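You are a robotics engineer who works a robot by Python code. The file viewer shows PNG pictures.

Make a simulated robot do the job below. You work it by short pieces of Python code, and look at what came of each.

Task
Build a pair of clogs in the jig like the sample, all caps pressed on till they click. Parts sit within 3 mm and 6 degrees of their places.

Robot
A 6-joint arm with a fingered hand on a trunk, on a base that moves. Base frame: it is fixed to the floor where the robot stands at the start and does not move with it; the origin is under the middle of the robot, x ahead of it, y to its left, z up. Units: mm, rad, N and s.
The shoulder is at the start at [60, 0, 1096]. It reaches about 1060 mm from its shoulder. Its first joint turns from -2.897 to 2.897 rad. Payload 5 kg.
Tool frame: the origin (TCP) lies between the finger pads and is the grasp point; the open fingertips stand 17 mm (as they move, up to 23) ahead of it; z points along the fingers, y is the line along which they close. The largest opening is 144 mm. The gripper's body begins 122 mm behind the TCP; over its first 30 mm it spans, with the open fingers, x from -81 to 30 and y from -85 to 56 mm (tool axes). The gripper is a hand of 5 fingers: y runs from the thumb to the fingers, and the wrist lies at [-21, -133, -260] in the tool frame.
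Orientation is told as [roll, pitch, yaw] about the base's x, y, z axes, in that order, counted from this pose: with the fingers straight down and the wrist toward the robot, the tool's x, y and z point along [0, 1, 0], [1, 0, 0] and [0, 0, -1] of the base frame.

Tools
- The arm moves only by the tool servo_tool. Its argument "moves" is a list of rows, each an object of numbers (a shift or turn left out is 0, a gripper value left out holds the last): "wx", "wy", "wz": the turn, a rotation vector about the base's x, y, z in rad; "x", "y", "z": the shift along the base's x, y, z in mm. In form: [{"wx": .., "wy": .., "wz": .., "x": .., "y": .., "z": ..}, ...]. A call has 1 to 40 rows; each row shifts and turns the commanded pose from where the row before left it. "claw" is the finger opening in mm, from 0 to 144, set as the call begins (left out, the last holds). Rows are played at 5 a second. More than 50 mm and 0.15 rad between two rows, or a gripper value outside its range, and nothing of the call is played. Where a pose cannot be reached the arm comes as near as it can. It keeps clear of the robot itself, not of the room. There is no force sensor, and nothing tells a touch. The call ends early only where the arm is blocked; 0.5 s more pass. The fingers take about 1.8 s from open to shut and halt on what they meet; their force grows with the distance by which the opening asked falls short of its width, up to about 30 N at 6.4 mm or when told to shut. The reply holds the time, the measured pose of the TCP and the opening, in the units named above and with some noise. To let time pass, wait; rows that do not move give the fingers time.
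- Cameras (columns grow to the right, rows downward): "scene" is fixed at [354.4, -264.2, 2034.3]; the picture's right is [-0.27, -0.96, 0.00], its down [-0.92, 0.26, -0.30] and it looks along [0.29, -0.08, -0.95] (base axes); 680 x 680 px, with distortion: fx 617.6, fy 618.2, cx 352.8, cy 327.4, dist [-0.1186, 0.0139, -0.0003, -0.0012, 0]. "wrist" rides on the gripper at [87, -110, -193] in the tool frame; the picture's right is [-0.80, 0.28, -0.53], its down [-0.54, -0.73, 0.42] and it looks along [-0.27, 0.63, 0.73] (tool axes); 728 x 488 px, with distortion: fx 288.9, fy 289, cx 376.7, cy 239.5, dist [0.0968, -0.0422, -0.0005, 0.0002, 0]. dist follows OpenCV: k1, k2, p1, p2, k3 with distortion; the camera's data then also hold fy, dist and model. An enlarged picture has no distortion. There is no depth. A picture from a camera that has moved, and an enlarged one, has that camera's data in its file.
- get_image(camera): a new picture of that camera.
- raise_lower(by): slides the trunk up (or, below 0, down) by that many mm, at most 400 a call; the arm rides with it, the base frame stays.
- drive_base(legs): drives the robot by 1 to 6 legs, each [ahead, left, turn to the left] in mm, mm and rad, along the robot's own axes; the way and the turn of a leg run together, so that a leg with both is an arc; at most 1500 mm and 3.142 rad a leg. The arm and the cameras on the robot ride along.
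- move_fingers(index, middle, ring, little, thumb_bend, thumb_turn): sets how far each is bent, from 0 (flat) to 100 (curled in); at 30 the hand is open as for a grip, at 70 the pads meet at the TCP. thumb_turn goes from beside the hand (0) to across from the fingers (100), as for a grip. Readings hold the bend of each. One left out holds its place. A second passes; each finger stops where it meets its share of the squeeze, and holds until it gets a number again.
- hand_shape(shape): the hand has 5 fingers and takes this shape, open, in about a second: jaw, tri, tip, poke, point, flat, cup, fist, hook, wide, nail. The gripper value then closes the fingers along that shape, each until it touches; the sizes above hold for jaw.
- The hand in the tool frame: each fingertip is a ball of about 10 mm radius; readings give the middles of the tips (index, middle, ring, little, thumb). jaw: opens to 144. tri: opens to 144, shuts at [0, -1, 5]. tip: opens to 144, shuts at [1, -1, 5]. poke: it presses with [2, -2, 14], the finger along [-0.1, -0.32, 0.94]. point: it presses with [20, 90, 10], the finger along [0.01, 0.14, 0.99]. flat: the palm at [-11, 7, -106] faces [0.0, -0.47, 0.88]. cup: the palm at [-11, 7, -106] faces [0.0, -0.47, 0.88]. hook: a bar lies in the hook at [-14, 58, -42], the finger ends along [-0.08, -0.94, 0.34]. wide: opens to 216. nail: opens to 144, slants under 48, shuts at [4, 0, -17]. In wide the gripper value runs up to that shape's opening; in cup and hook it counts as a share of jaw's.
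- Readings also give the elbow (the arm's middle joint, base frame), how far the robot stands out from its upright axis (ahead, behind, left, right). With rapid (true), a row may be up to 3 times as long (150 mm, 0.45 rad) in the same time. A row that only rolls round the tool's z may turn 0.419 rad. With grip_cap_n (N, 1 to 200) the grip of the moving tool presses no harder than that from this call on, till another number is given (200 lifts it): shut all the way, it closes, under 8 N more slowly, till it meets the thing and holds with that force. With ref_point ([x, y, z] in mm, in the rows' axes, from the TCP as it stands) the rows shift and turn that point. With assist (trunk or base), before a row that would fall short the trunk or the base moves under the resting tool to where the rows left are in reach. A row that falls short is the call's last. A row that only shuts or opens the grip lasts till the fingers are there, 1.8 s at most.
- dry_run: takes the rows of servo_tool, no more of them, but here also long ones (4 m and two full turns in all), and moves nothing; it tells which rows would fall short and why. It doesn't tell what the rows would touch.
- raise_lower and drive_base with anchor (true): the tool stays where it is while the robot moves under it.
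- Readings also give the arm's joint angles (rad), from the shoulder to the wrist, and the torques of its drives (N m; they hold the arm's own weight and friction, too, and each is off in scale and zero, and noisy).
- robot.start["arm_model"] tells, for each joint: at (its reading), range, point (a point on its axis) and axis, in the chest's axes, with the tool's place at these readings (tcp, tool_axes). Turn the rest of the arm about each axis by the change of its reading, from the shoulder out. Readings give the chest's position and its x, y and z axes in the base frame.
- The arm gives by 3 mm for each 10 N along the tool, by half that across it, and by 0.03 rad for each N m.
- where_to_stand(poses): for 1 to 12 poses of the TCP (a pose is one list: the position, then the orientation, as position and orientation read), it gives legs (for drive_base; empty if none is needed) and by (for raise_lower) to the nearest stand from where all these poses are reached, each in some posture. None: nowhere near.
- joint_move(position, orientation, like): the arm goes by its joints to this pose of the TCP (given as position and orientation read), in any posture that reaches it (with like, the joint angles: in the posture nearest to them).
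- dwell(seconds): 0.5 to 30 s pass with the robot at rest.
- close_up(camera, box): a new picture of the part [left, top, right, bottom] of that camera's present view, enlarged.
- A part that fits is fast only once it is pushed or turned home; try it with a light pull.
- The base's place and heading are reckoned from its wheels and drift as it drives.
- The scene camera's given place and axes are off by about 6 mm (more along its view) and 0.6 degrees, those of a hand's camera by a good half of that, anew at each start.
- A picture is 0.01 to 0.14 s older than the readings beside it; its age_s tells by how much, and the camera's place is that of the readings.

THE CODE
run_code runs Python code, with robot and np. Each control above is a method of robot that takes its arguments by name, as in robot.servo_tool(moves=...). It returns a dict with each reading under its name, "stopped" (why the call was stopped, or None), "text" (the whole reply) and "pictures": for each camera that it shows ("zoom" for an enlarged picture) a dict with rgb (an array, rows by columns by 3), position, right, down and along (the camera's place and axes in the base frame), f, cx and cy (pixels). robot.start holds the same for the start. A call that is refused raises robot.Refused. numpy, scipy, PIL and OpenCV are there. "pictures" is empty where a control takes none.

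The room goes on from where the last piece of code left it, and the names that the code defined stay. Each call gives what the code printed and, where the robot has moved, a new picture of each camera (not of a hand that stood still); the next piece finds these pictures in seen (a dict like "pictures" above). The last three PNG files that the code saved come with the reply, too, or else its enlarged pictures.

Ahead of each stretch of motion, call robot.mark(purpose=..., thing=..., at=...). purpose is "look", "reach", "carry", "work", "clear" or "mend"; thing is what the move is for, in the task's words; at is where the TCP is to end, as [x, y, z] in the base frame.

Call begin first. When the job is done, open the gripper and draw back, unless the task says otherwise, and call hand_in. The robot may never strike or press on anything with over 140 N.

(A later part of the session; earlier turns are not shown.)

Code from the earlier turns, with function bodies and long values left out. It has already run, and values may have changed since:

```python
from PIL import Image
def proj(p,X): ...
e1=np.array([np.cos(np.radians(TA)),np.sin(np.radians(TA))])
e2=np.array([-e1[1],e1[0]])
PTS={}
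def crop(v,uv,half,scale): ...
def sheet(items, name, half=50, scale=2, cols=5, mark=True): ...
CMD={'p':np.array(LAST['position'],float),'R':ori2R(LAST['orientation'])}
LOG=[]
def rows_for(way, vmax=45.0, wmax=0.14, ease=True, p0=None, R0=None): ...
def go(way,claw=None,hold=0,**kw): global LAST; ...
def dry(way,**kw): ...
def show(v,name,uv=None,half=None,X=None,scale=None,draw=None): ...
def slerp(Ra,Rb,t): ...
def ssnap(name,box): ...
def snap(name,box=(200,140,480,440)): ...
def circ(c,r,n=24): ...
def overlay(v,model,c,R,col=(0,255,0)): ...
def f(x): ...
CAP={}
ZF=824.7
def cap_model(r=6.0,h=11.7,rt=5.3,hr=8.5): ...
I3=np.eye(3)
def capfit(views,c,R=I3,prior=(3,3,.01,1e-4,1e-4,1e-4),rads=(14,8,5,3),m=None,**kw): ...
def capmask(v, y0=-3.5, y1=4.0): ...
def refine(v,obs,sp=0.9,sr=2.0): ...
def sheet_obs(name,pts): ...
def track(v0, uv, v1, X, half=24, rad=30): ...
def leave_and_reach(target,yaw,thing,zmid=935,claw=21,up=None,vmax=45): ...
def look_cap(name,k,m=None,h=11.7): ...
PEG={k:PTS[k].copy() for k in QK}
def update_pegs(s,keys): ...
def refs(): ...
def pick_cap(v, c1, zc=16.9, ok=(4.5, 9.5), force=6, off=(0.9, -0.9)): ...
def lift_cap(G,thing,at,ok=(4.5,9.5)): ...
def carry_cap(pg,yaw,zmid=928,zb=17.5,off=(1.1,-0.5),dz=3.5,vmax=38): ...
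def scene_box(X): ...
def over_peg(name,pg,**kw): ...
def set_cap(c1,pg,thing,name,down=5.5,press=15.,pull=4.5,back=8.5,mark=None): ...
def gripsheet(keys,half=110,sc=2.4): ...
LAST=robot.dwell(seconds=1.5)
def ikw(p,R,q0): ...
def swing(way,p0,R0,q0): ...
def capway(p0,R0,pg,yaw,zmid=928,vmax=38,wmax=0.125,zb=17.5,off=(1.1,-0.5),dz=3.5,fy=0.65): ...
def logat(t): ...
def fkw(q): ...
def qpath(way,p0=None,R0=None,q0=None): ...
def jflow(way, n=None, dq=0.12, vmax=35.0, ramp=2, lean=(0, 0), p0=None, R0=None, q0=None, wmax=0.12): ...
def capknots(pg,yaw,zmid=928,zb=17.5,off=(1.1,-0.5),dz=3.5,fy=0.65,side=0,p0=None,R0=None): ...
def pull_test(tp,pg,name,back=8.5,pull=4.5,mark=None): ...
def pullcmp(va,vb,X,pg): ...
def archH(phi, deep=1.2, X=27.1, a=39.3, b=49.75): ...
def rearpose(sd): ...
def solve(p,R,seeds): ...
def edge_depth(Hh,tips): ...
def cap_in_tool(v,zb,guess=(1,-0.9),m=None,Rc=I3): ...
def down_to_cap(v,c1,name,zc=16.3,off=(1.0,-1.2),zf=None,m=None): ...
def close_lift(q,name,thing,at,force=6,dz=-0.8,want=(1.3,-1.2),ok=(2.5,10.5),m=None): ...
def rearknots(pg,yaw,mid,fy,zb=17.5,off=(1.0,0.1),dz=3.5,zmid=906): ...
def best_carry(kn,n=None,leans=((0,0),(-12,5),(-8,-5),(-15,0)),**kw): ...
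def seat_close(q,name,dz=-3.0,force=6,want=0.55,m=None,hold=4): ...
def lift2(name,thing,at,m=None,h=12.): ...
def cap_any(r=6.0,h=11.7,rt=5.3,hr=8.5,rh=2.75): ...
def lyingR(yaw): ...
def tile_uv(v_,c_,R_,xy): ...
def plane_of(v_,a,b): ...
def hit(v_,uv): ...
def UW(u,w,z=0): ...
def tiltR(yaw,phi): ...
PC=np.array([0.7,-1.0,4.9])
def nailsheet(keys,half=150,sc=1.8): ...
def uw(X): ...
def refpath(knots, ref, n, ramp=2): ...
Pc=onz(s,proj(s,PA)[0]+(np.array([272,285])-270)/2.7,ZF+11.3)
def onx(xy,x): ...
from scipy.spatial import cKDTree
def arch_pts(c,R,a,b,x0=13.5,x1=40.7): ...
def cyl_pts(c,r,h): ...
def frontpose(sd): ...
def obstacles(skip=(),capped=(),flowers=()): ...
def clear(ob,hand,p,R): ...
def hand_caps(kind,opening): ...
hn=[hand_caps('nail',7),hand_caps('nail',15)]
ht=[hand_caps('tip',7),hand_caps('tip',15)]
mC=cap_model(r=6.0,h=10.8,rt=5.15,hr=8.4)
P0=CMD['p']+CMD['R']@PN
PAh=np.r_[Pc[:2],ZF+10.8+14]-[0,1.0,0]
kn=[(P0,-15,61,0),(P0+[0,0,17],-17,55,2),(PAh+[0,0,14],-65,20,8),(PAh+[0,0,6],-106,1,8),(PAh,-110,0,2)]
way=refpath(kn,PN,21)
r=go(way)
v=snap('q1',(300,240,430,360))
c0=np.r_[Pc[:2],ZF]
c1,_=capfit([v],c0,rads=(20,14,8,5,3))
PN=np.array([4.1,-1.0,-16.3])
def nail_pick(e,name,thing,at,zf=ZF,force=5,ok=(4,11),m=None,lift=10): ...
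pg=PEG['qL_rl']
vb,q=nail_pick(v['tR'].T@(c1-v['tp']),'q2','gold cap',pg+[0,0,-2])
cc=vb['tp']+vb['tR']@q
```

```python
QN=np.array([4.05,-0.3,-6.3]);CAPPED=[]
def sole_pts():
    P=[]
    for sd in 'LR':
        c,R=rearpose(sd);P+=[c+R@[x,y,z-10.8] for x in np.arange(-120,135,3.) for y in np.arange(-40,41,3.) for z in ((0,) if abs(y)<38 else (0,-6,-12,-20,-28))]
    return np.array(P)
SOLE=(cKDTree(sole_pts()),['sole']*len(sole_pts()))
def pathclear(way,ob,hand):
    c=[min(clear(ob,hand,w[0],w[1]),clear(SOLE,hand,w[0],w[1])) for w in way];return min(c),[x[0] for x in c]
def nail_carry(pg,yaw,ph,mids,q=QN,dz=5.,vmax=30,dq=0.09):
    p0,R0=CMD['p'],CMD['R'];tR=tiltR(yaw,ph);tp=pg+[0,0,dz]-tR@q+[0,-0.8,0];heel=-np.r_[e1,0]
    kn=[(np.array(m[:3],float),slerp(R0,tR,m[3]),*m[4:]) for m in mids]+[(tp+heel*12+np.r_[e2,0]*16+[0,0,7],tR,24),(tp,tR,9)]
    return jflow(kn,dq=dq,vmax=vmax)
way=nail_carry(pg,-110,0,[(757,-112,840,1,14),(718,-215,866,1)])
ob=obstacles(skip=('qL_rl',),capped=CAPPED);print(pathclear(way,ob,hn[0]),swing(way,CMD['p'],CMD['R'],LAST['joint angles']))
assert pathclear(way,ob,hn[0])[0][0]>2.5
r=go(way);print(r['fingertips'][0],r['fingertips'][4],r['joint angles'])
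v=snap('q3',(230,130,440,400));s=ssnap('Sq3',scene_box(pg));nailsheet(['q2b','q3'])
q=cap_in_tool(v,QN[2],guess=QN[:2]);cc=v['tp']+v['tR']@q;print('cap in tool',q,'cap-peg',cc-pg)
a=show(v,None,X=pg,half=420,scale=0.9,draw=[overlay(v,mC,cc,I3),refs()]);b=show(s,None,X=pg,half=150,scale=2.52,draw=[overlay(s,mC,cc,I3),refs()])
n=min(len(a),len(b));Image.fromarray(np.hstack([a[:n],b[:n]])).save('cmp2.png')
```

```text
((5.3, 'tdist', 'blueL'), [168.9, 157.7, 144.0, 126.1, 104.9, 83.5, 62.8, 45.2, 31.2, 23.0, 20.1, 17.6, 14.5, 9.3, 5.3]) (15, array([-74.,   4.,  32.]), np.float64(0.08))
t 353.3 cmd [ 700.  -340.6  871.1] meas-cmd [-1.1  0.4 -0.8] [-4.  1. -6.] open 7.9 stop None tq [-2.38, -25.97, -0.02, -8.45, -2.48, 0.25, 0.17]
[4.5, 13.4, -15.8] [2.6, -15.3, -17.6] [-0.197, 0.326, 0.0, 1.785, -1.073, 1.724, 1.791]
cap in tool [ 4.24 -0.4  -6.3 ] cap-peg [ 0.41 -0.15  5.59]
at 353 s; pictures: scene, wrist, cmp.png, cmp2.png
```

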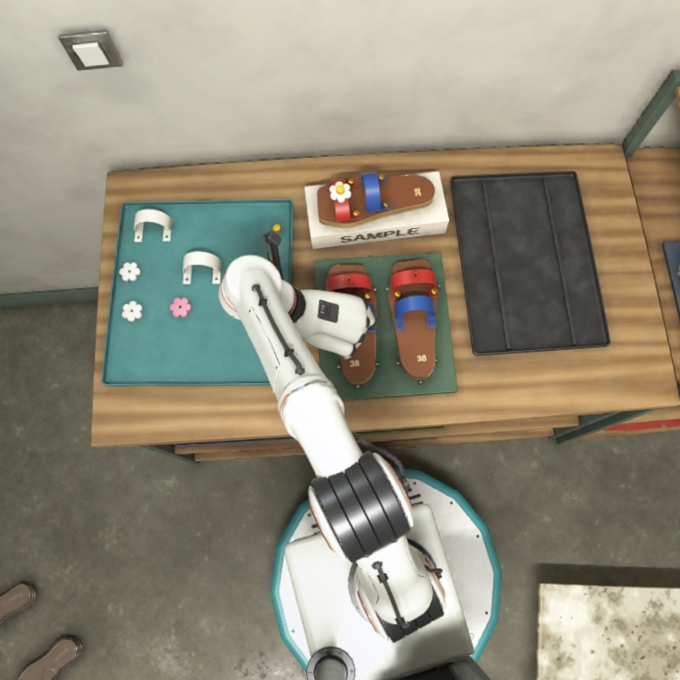

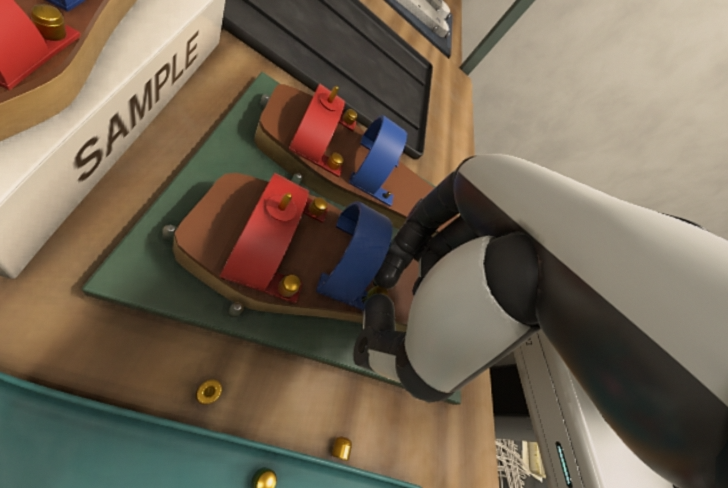

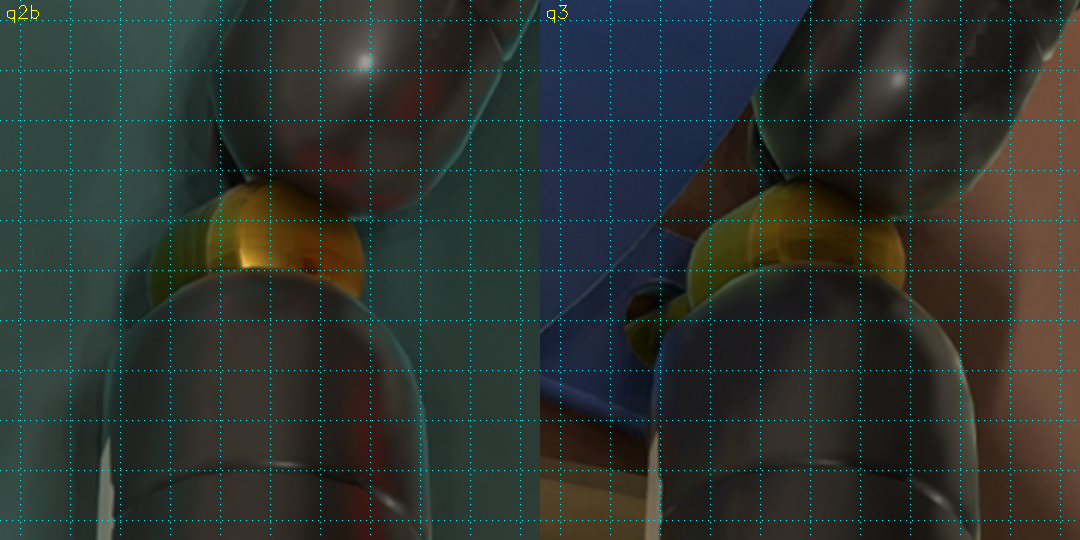

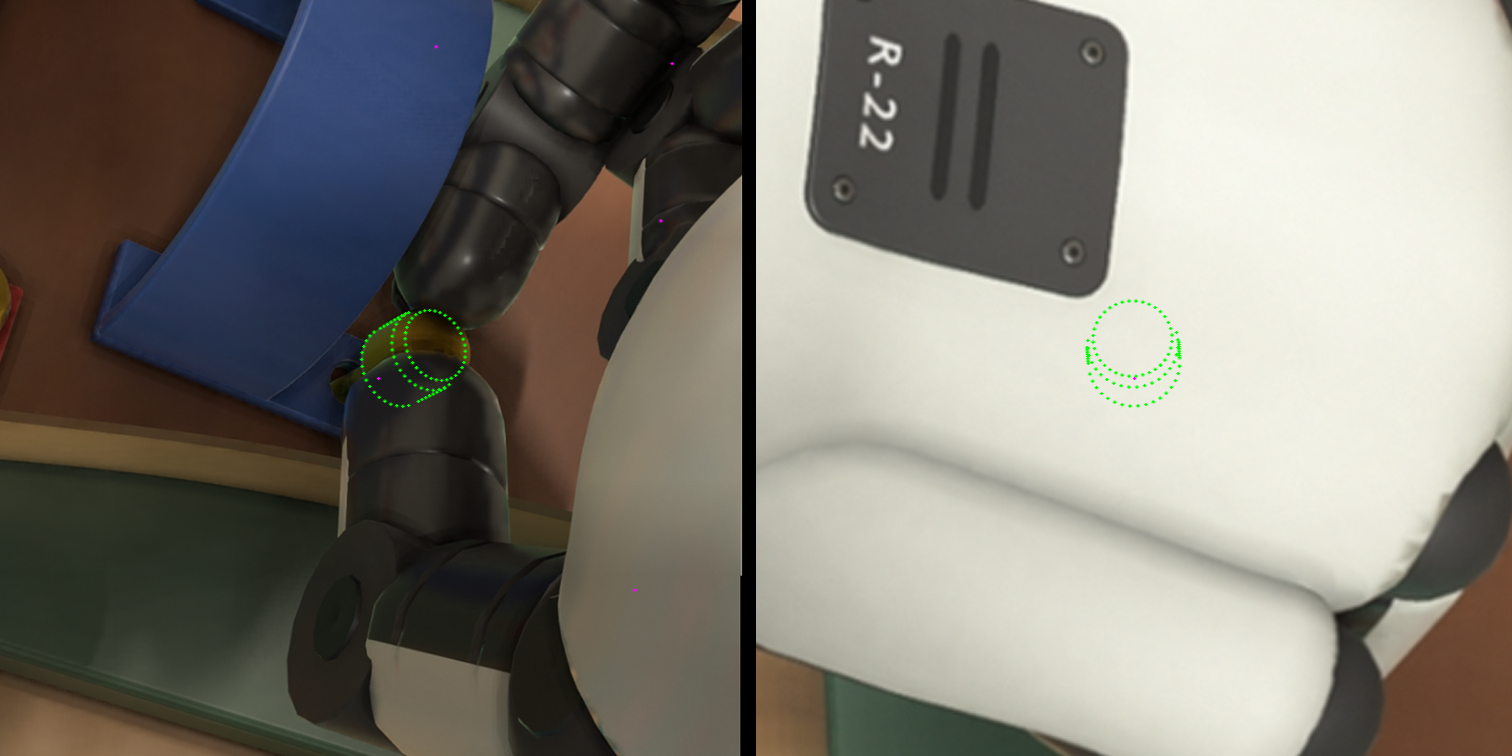

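```python
v=snap('q3',(150,75,440,400))
for k in ('qR_rl','qL_rl','qL_rr','qR_rr'): PTS['c'+k]=PEG[k].copy()
sheet([('q3',k) for k in ['Ltoe','Lbo','Rtoe','Rbi','cqR_rl']],'sh',half=40,scale=2.5,cols=5)
pb=lambda p:(np.vstack([circ(p-[0,0,z],r_,20)[0] for z,r_ in ((8.2,2.3),(4.5,2.3),(0,1.1))]),(255,0,255))
show(v,'cmp2',X=pg,half=90,scale=4.5,draw=[overlay(v,mC,cc,I3),pb(pg)])
```

```text
at 353 s; pictures: sh.png, cmp2.png
```

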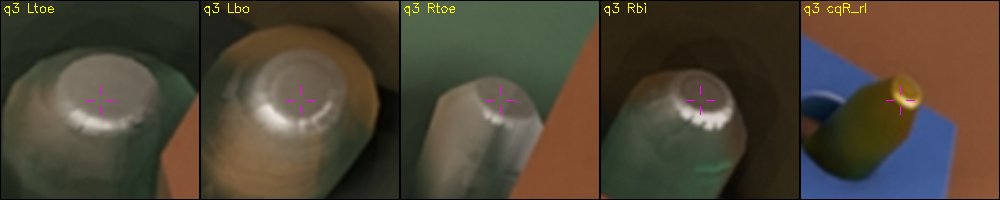

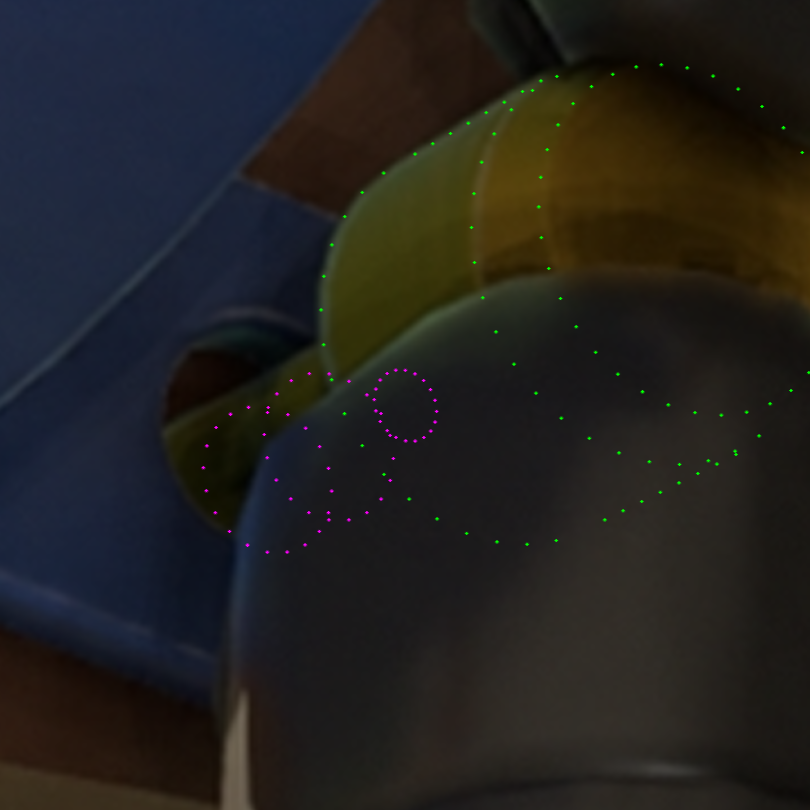

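```python
refine(v,sheet_obs('sh',[(109,83),(302,86),(506,96),(701,90),(907,89)]))
q=cap_in_tool(v,QN[2],guess=QN[:2]);cc=v['tp']+v['tR']@q;print('cap in tool',q,'cap-peg',cc-pg)
show(v,'cmp2',X=pg,half=90,scale=4.5,draw=[overlay(v,mC,cc,I3),pb(pg)])
```

```text
view q3 true-cmd [0.14 1.22 0.15] res 1.5
cap in tool [ 4.    0.08 -6.3 ] cap-peg [-0.03  0.08  5.15]
at 353 s; pictures: cmp2.png
```

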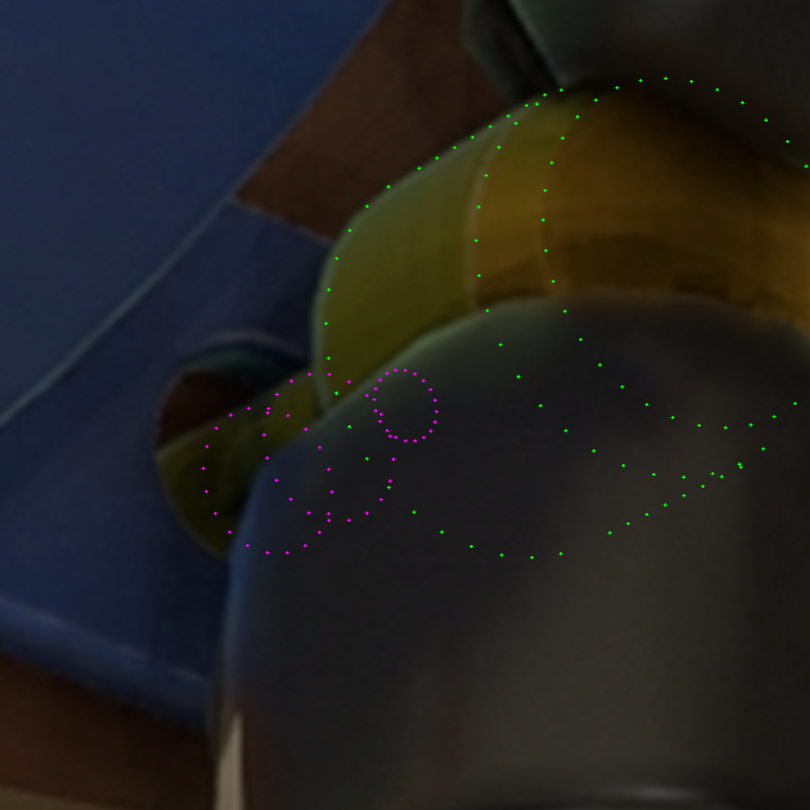

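```python
cc=v['tp']+v['tR']@np.array([4.24,-0.4,-6.3]);print(cc-pg)
tp=CMD['p']-(cc-pg)
r=go([(tp+[0,0,2.5],None),(tp+[0,0,-5.3],None,1.6)]);print(r['fingertips'][0],r['fingertips'][4])
va=snap('q4',(310,250,440,350));nailsheet(['q3','q4'])
```

```text
[0.37 0.45 5.15]
t 354.8 cmd [ 699.7 -341.1  860.7] meas-cmd [-1.8  0.3  0.4] [-4.  1. -4.] open 7.9 stop None tq [-0.56, -26.52, 0.86, -7.6, -2.08, 0.43, 0.04]
[4.5, 13.4, -15.8] [2.6, -15.3, -17.6]
at 355 s; pictures: scene, wrist, cmp.png
```

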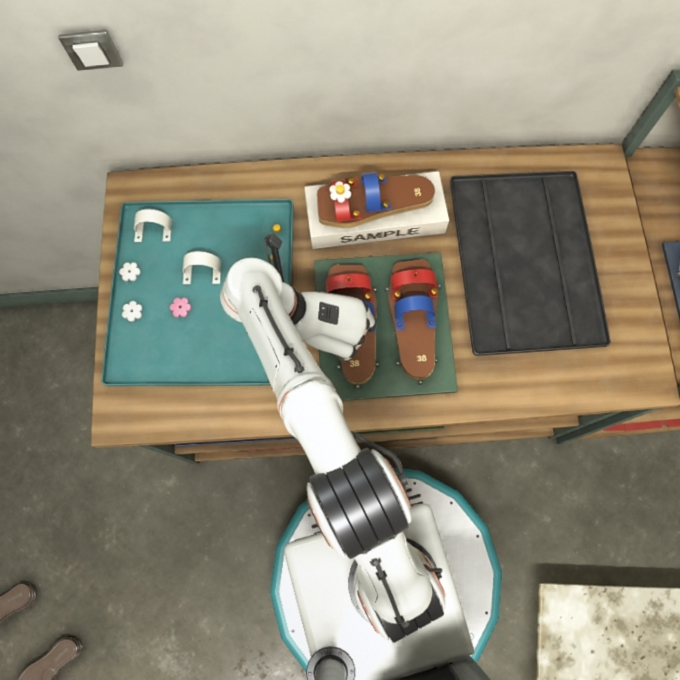

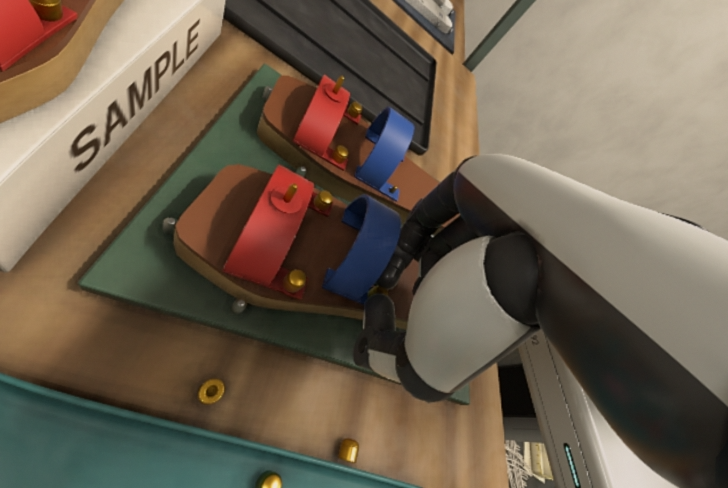

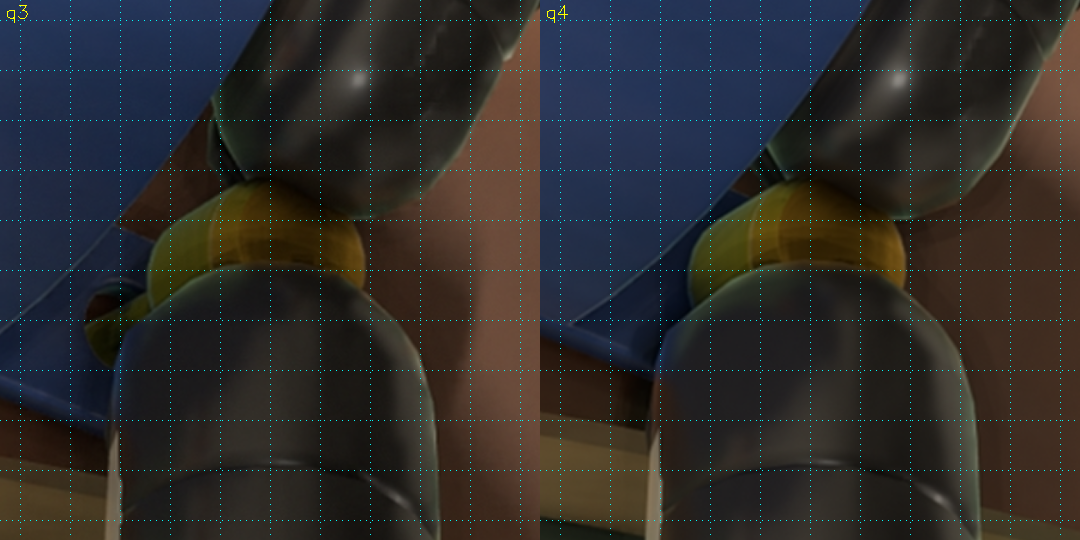

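```python
robot.mark(purpose='work',thing='gold cap on the left clog, rear left',at=(tp-[0,0,8.4]).tolist())
r=go([(tp+[0,0,-14.8],None,1.6)],grip_cap_n=20,hold=1);print(r['fingertips'][0],r['fingertips'][4])
va=snap('q5',(310,250,440,350));nailsheet(['q4','q5'])
```

```text
t 356.4 cmd [ 699.7 -341.1  851.2] meas-cmd [-0.4  0.5  6.1] [-8. -4. -7.] open 8.9 stop None tq [-0.83, -19.42, 0.16, -3.28, -0.25, -0.06, -0.1]
[4.7, 12.9, -16.5] [2.7, -14.7, -19.5]
at 356 s; pictures: scene, wrist, cmp.png
```

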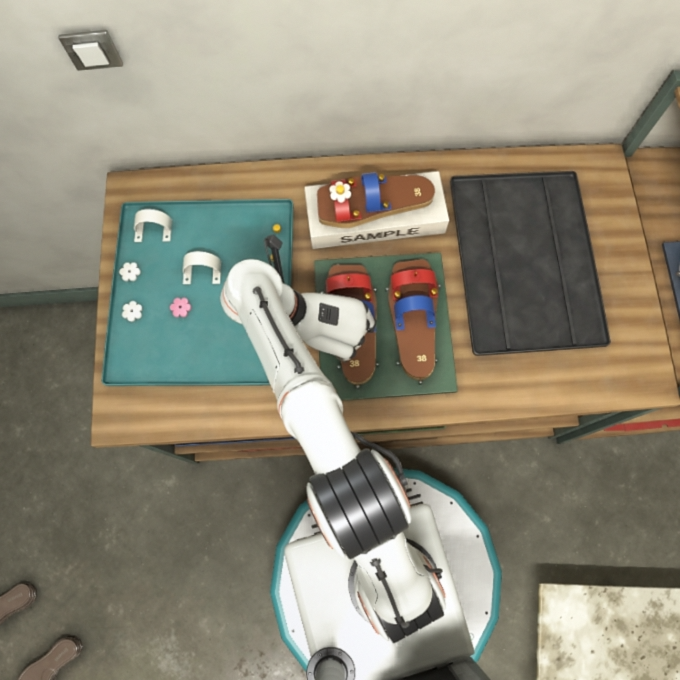

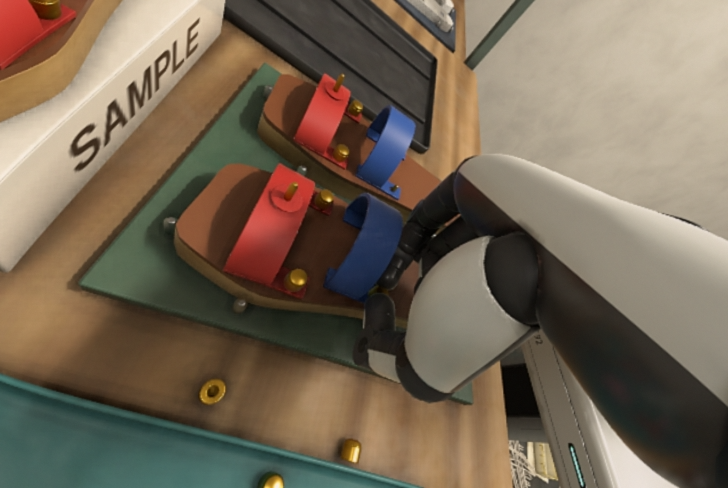

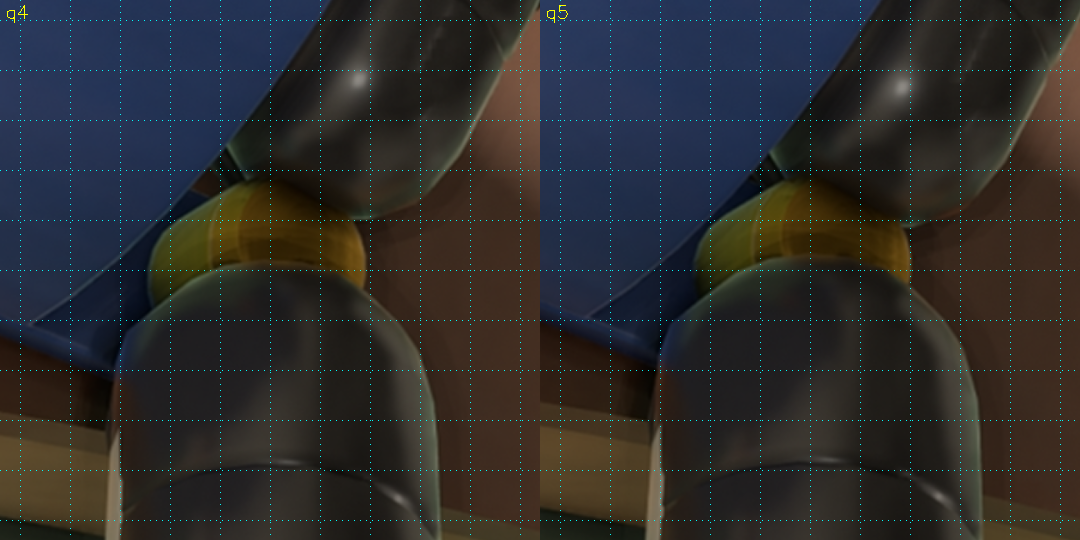

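```python
def nail_pull(tp,pg,name,back=9.0,pull=4.5,force=4,mark=None,half=120):
    r=go([(tp+[0,0,-back],None,3.0)],grip_cap_n=force)
    va=snap(name+'a',(300,240,440,350))
    r=go([(tp+[0,0,-pull],None,1.5)]);print(r['fingertips'][0],r['fingertips'][4])
    vb=snap(name+'b',(300,240,440,350))
    X=mark if mark is not None else pg+[0,0,-8.2]+14*np.r_[e1,0]+7*np.r_[e2,0]
    ua=proj(va,X)[0];ub,sc=track(va,ua,vb,X,45,30);print('tracked',round(sc,2))
    d=proj(va,pg)[0]-ua;k=275/half
    a=crop(va,ua+d,half,k);b=crop(vb,ub+d,half,k)
    for im in (a,b):
        for x in range(25,550,50): im[::6,x]=(0,255,255)
    Image.fromarray(np.hstack([a,b])).save('cmp.png')
nail_pull(tp,pg,'q6')
```

```text
t 357.3 cmd [ 699.7 -341.1  857. ] meas-cmd [ 0.2 -0.3  1.7] [-5.  1. -4.] open 6.9 stop None tq [-1.84, -23.9, 0.76, -6.26, -1.17, 0.16, -0.11]
t 358.2 cmd [ 699.7 -341.1  861.5] meas-cmd [-0.7  0.3 -2.3] [-5.  3. -6.] open 6.3 stop None tq [-1.04, -26.47, 0.41, -7.07, -2.29, 0.54, 0.14]
[4.7, 13.1, -15.0] [3.5, -15.1, -18.2]
tracked 0.96
at 358 s; pictures: scene, wrist, cmp.png
```

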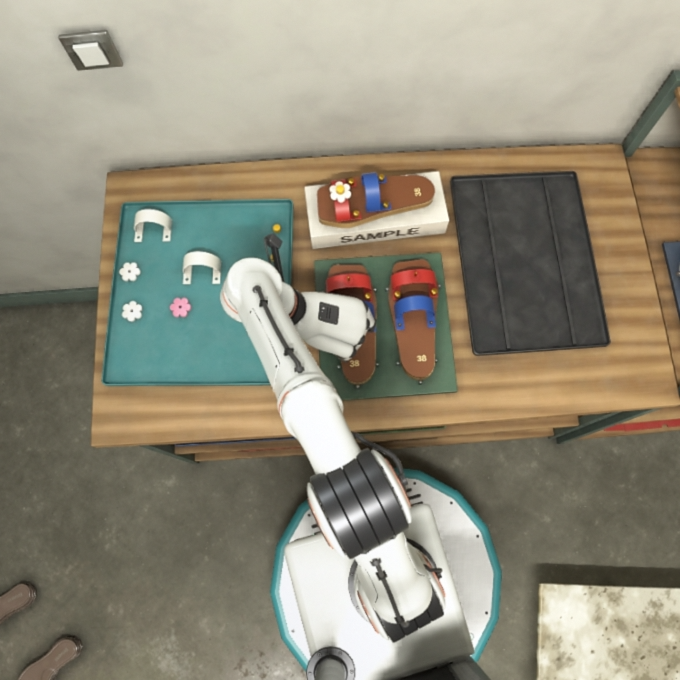

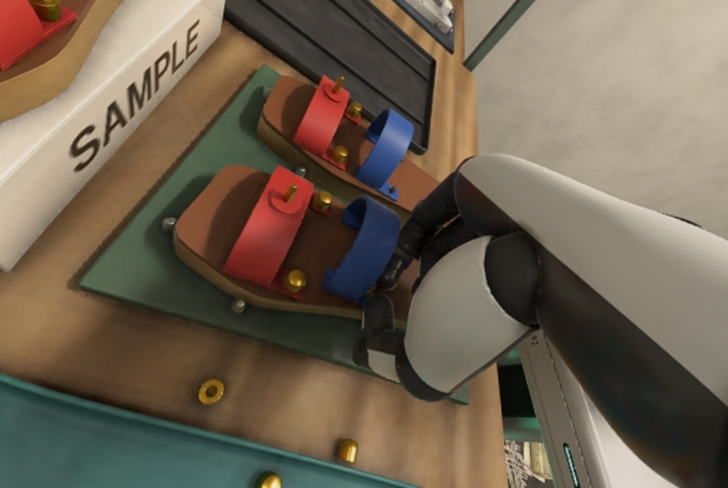

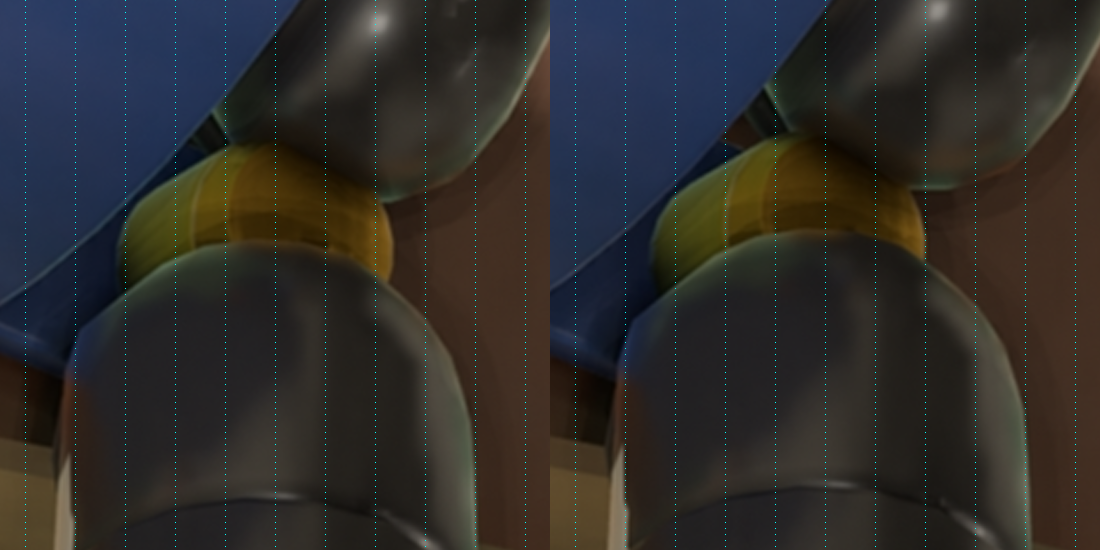

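```python
CAPPED.append('qL_rl');heel=-np.r_[e1,0];left=np.r_[e2,0]
def hover_for(P,yaw,ph,zf,h=14.):
    R=tiltR(yaw,ph);return np.r_[P[:2],zf+10.8+h]-R@PN-[0,1.0,0],R
hov,gR=hover_for(CAP['g8'],-15,0,ZF,17)
p0,R0=CMD['p'].copy(),CMD['R'].copy()
kn=[(p0+heel*3+[0,0,14],None,8),(p0+heel*12+left*32+[0,0,28],slerp(R0,gR,0.12),22),(np.array([735,-240,872.]),slerp(R0,gR,0.8)),(hov+[0,0,14],gR,16),(hov,gR,12)]
way=jflow(kn,dq=0.25,vmax=36,wmax=0.13);ob=obstacles(skip=('qL_rl',),capped=CAPPED)
print(len(way),pathclear(way,ob,hand_caps('nail',21)),dry(way+[(hov-[0,0,19],None)])[:25])
```

```text
18 ((8.2, 'tdist', 'blueL'), [8.2, 11.1, 12.3, 12.0, 8.7, 10.8, 18.9, 26.4, 34.3, 39.6, 42.5, 44.3, 47.2, 46.3, 46.0, 43.3, 35.5, 32.2]) every row is in reach
fin
at 358 s; pictures: scene, wrist
```

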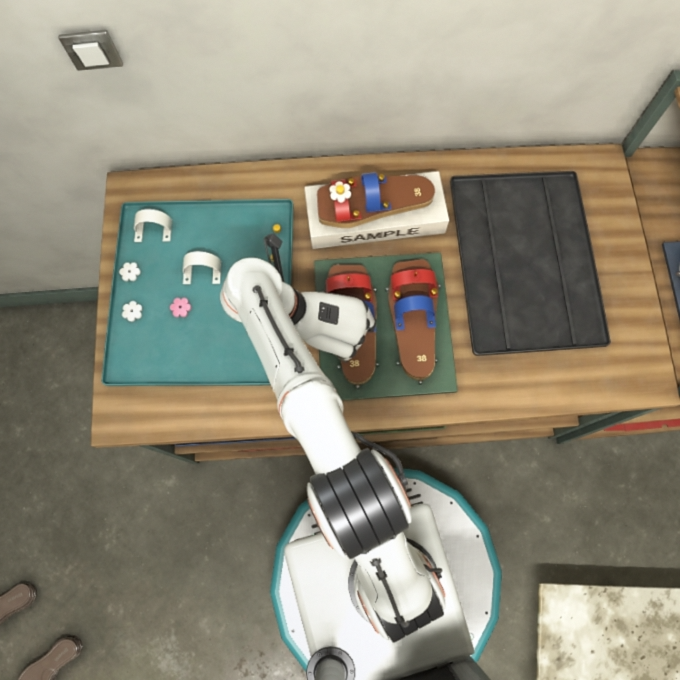

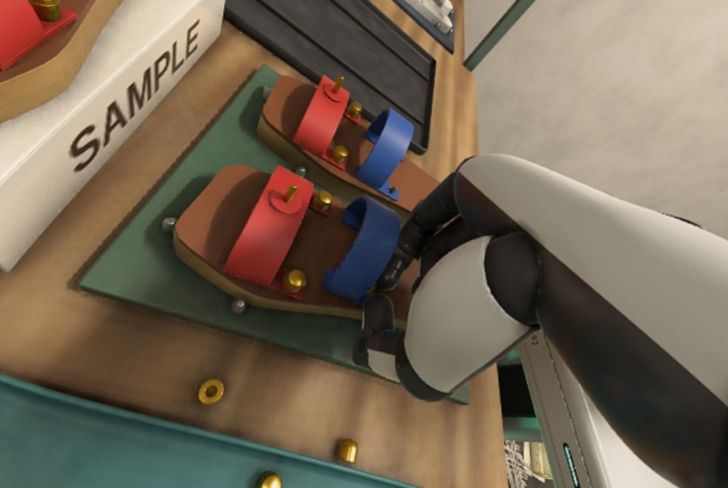

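```python
import inspect
robot.mark(purpose='clear',thing='gold cap on the left clog',at=list(map(float,way[2][0])))
go([],claw=21,hold=1)
go(way[:3])
robot.mark(purpose='reach',thing='gold cap',at=[float(CAP['g8'][0]),float(CAP['g8'][1]),818.])
go(way[3:])
v=snap('g8h',(300,240,430,360))
c1,_=capfit([v],np.r_[CAP['g8'][:2],ZF],rads=(20,14,8,5,3))
e=v['tR'].T@(c1-v['tp']);print(c1,e,PN)
Image.fromarray(v['rgb']).save('a.png')
```

```text
t 359.7 cmd [ 699.7 -341.1  861.5] meas-cmd [-0.8  0.2 -2.2] [-6.  1. -6.] open 21.1 stop None tq [-2.0, -26.21, 0.47, -7.5, -2.33, 0.41, 0.08]
t 360.8 cmd [ 695.7 -331.9  881.7] meas-cmd [-1.1 -0.2 -0.6] [-5.  2. -1.] open 21.2 stop None tq [-0.32, -25.25, -0.13, -7.94, -2.38, 0.31, 0.01]
t 364.2 cmd [ 753.8 -237.1  836.2] meas-cmd [-0.8  0.2 -0.6] [-0. -1. -2.] open 21.2 stop None tq [-0.6, -23.49, -0.19, -9.3, -1.09, -0.73, 0.14]
fit [ 753.87 -230.64  824.7 ] rpy [0. 0. 0.] n [44] inl 0.73 sd [0.09 0.09 0.01] [0.01 0.01 0.01]
[ 753.87 -230.64  824.7 ] [ 4.58  0.65 11.18] [  4.1  -1.  -16.3]
at 364 s; pictures: scene, wrist, a.png
```

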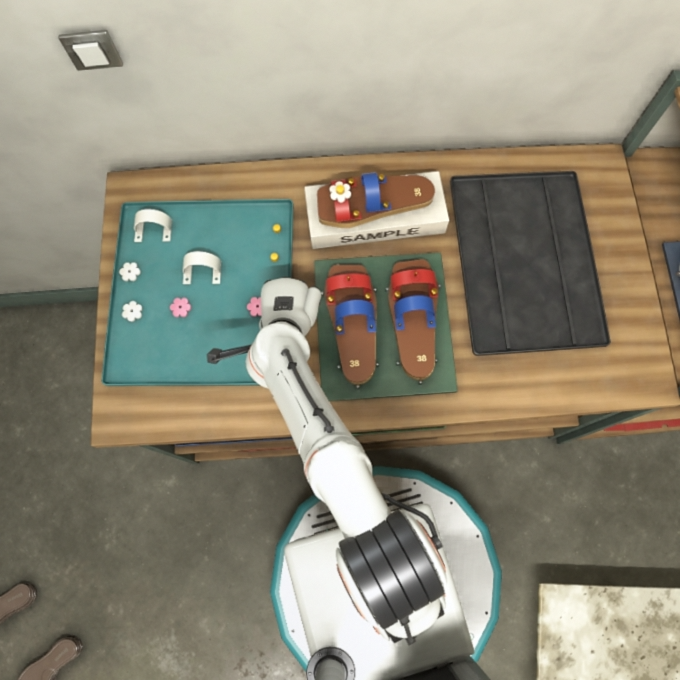

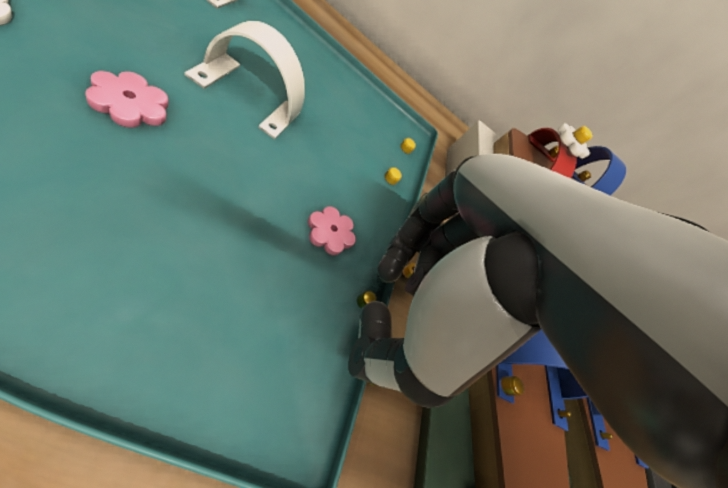

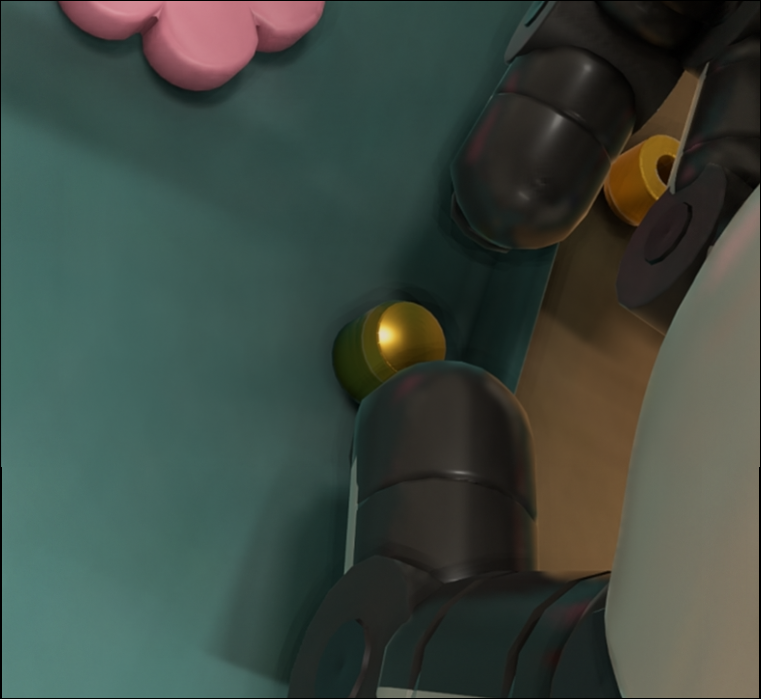

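```python
show(v,'a',X=c1+[0,0,6],half=130,draw=[overlay(v,mC,c1,I3)])
print(uw(c1))
print(LAST['fingertips'])
```

```text
[ 33.9   0.5 824.7]
[[3.5, 21.9, -15.0], [-12.7, -4.7, -66.7], [-36.2, -10.0, -79.1], [-50.5, -10.7, -87.5], [3.8, -22.1, -18.1]]
at 364 s; pictures: a.png
```

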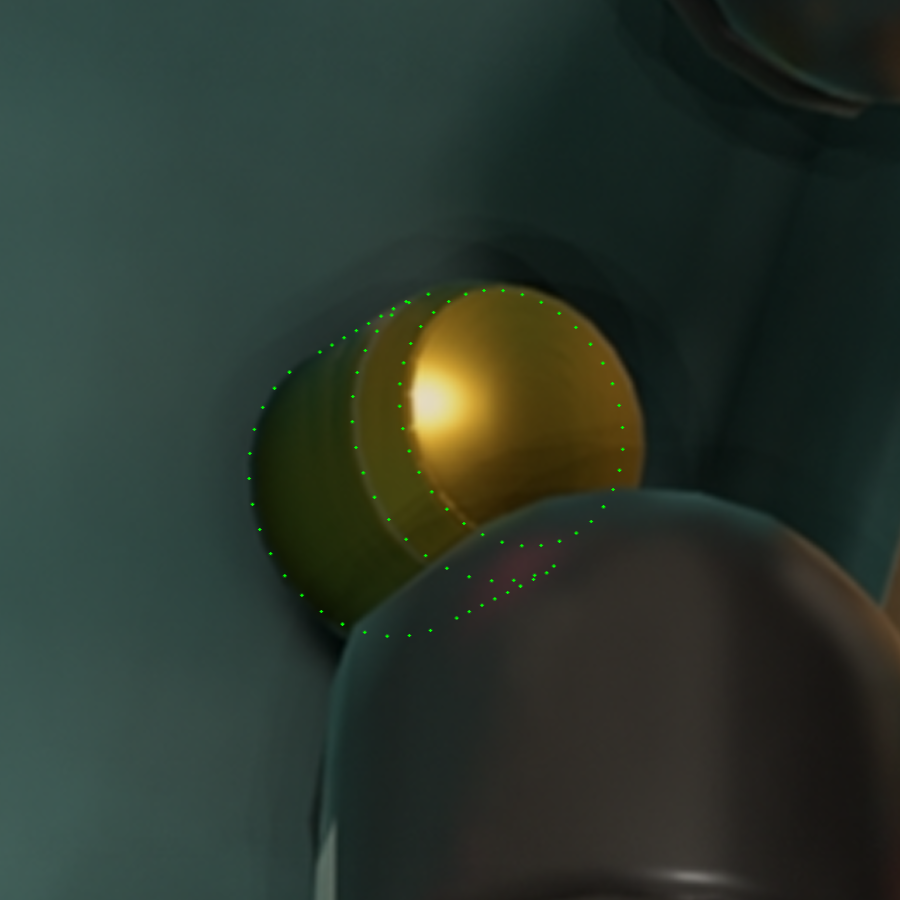

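```python
pg=PEG['qR_rr']
vb,q=nail_pick(e+[-0.1,0,0],'g8p','gold cap for the right clog',pg+[0,0,-11])
```

```text
t 365.7 cmd [ 755.5 -237.2  817.5] meas-cmd [0.3 0.9 0.5] [-2. -6. -2.] open 21.8 stop None tq [-1.24, -22.13, -0.23, -7.7, -0.7, -0.41, -0.01]
t 367.0 cmd [ 755.5 -237.2  817.5] meas-cmd [-0.8  0.5 -0.1] [-1. -2. -4.] open 9.2 stop None tq [-1.81, -22.32, 1.27, -7.56, -0.87, -0.33, -0.09]
[4.5, 13.6, -16.6] [3.3, -16.4, -18.4]
t 367.9 cmd [ 755.5 -237.2  827.5] meas-cmd [-0.9  0.6 -1.2] [-1. -4. -4.] open 8.0 stop None tq [-1.95, -23.2, 0.98, -9.41, -0.82, -0.61, 0.0]
[3.8, 14.0, -15.8] [3.3, -16.4, -18.4]
cap in tool [ 4.09  0.55 -5.5 ]
at 368 s; pictures: scene, wrist, cmp.png
```

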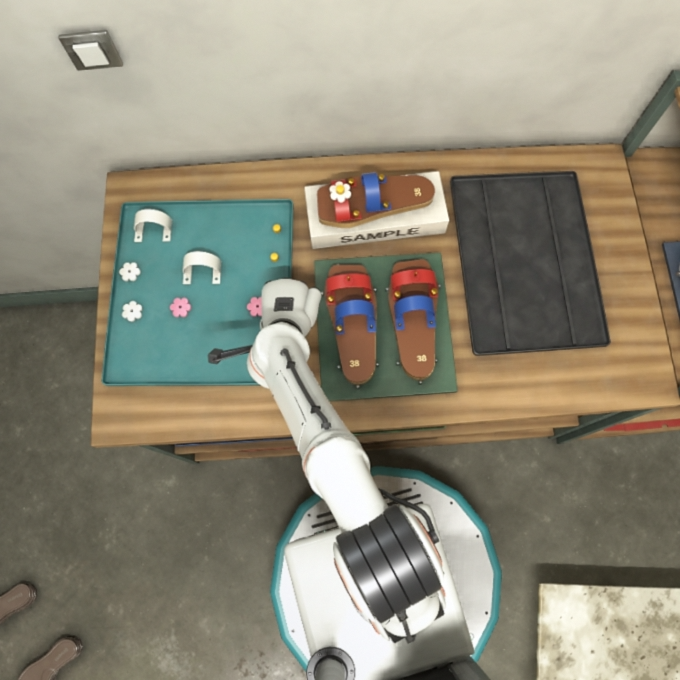

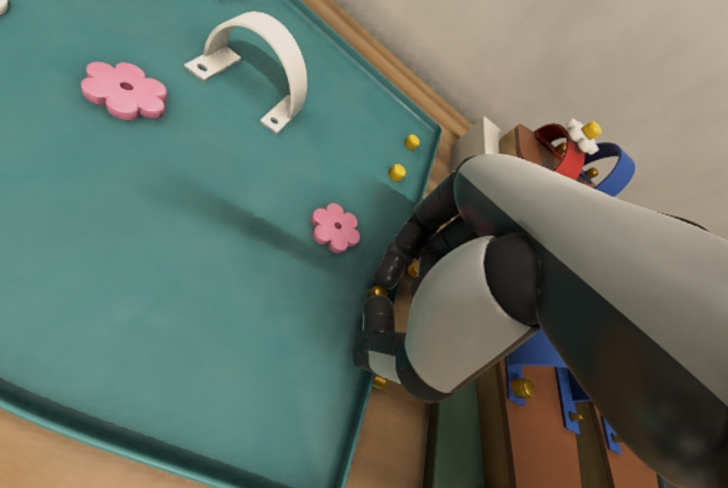

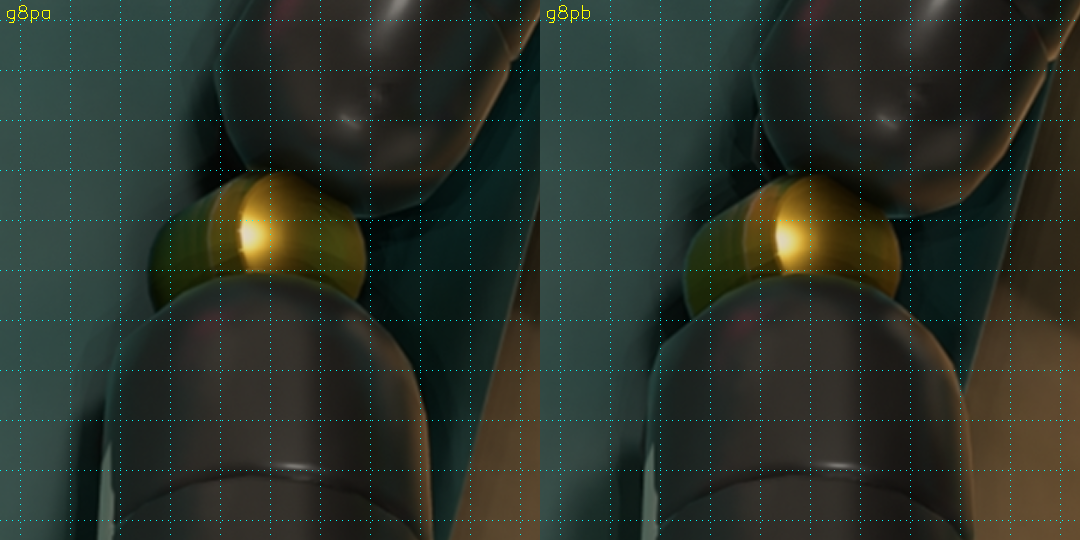

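```python
q=cap_in_tool(vb,-6.3,guess=PN[:2]);print(q,QN)
ob=obstacles(skip=('qR_rr',),capped=CAPPED)
for yaw in (-80,-85,-90,-94,-97,-100,-104):
  for ph in (0,-4,4):
    R=tiltR(yaw,ph);tp=pg+[0,0,-8.5]-R@q
    print(yaw,ph,clear(ob,hn[0],tp,R),clear(ob,hn[1],tp,R),clear(SOLE,hn[0],tp,R))
print(len(hn))
```

```text
[ 4.41  0.09 -6.3 ] [ 4.05 -0.3  -6.3 ]
-80 0 (0.8, 'idist', 'blueR') (2.7, 'idist', 'blueR') (2.9, 'idist', 'sole')
-80 -4 (1.4, 'idist', 'blueR') (3.3, 'idist', 'blueR') (2.9, 'tdist', 'sole')
-80 4 (0.1, 'idist', 'blueR') (2.1, 'idist', 'blueR') (2.7, 'idist', 'sole')
-85 0 (1.9, 'idist', 'blueR') (4.0, 'idist', 'blueR') (3.0, 'tdist', 'sole')
-85 -4 (2.5, 'idist', 'blueR') (4.6, 'idist', 'blueR') (2.8, 'tdist', 'sole')
-85 4 (1.2, 'idist', 'blueR') (3.4, 'idist', 'blueR') (2.9, 'idist', 'sole')
-90 0 (3.0, 'idist', 'blueR') (5.3, 'idist', 'blueR') (3.0, 'tdist', 'sole')
-90 -4 (3.6, 'idist', 'blueR') (5.9, 'idist', 'blueR') (2.8, 'tdist', 'sole')
-90 4 (2.3, 'idist', 'blueR') (4.7, 'idist', 'blueR') (3.0, 'idist', 'sole')
-94 0 (3.8, 'idist', 'blueR') (6.3, 'idist', 'blueR') (2.9, 'tdist', 'sole')
-94 -4 (4.4, 'idist', 'blueR') (6.9, 'idist', 'blueR') (2.8, 'tdist', 'sole')
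-94 4 (3.2, 'idist', 'blueR') (5.7, 'idist', 'blueR') (3.0, 'tdist', 'sole')
-97 0 (4.5, 'idist', 'blueR') (6.4, 'tprox', 'blueR') (2.9, 'tdist', 'sole')
-97 -4 (5.1, 'idist', 'blueR') (7.6, 'tprox', 'qR_rl') (2.8, 'tdist', 'sole')
-97 4 (3.3, 'tprox', 'blueR') (3.5, 'tprox', 'blueR') (3.1, 'tdist', 'sole')
-100 0 (3.8, 'tprox', 'blueR') (3.8, 'tprox', 'blueR') (3.0, 'tdist', 'sole')
-100 -4 (5.7, 'idist', 'blueR') (6.5, 'tprox', 'blueR') (2.8, 'tdist', 'sole')
-100 4 (0.7, 'tprox', 'blueR') (0.8, 'tprox', 'blueR') (3.0, 'tdist', 'sole')
-104 0 (0.5, 'tprox', 'blueR') (0.3, 'tprox', 'blueR') (2.9, 'tdist', 'sole')
-104 -4 (3.4, 'tprox', 'blueR') (3.0, 'tprox', 'blueR') (2.8, 'tdist', 'sole')
-104 4 (-2.7, 'tprox', 'blueR') (-2.7, 'tprox', 'blueR') (3.0, 'tdist', 'sole')
2
at 368 s; pictures: none, as the robot has not moved
```

```python
q=np.array([4.25,-0.1,-6.3])
for mids in ([(748,-240,860,0.05),(700,-300,893,0.35),(660,-410,892,0.8)],
             [(745,-240,860,0.08),(690,-295,892,0.4),(655,-410,890,0.85)],
             [(745,-240,862,0.1),(685,-300,895,0.5),(655,-420,890,0.9)]):
    w_=nail_carry(pg,-94,0,mids,q=q,vmax=34,dq=0.1);print(len(w_),pathclear(w_,ob,hn[0]));print(dry(w_) if 'dry' in globals() else '')
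```

```text
20 ((-2.8, 'imid', 'blueL'), [37.2, 45.1, 43.4, 38.6, 29.8, 24.0, 10.6, -1.0, -2.8, 2.6, 15.6, 25.8, 12.8, 10.9, 11.1, 12.0, 13.1, 11.1, 7.9, 5.7])
every row is in reach
fingertips at the last pose, as now bent (base frame): [[667.0, -534.0, 887.0], [652.0, -514.0, 948.0], [630.0, -509.0, 958.0], [613.0, -506.0, 966.0], [668.0, -504.0, 888.0]]
20 ((3.0, 'iDIP', 'blueL'), [36.3, 43.8, 43.8, 42.5, 35.2, 31.0, 20.4, 9.3, 3.0, 8.7, 16.6, 29.5, 22.1, 16.3, 14.2, 13.2, 13.4, 10.9, 7.7, 5.7])
every row is in reach
fingertips at the last pose, as now bent (base frame): [[667.0, -534.0, 886.0], [652.0, -514.0, 948.0], [629.0, -509.0, 958.0], [613.0, -506.0, 966.0], [668.0, -504.0, 888.0]]
20 ((5.7, 'idist', 'blueR'), [35.8, 43.8, 45.1, 44.8, 40.5, 37.5, 30.1, 18.7, 10.1, 7.5, 14.0, 25.6, 25.4, 18.5, 15.3, 13.7, 13.5, 11.1, 7.9, 5.7])
every row is in reach
fingertips at the last pose, as now bent (base frame): [[667.0, -534.0, 887.0], [652.0, -514.0, 948.0], [630.0, -509.0, 958.0], [613.0, -506.0, 966.0], [668.0, -504.0, 888.0]]
at 368 s; pictures: scene, wrist
```

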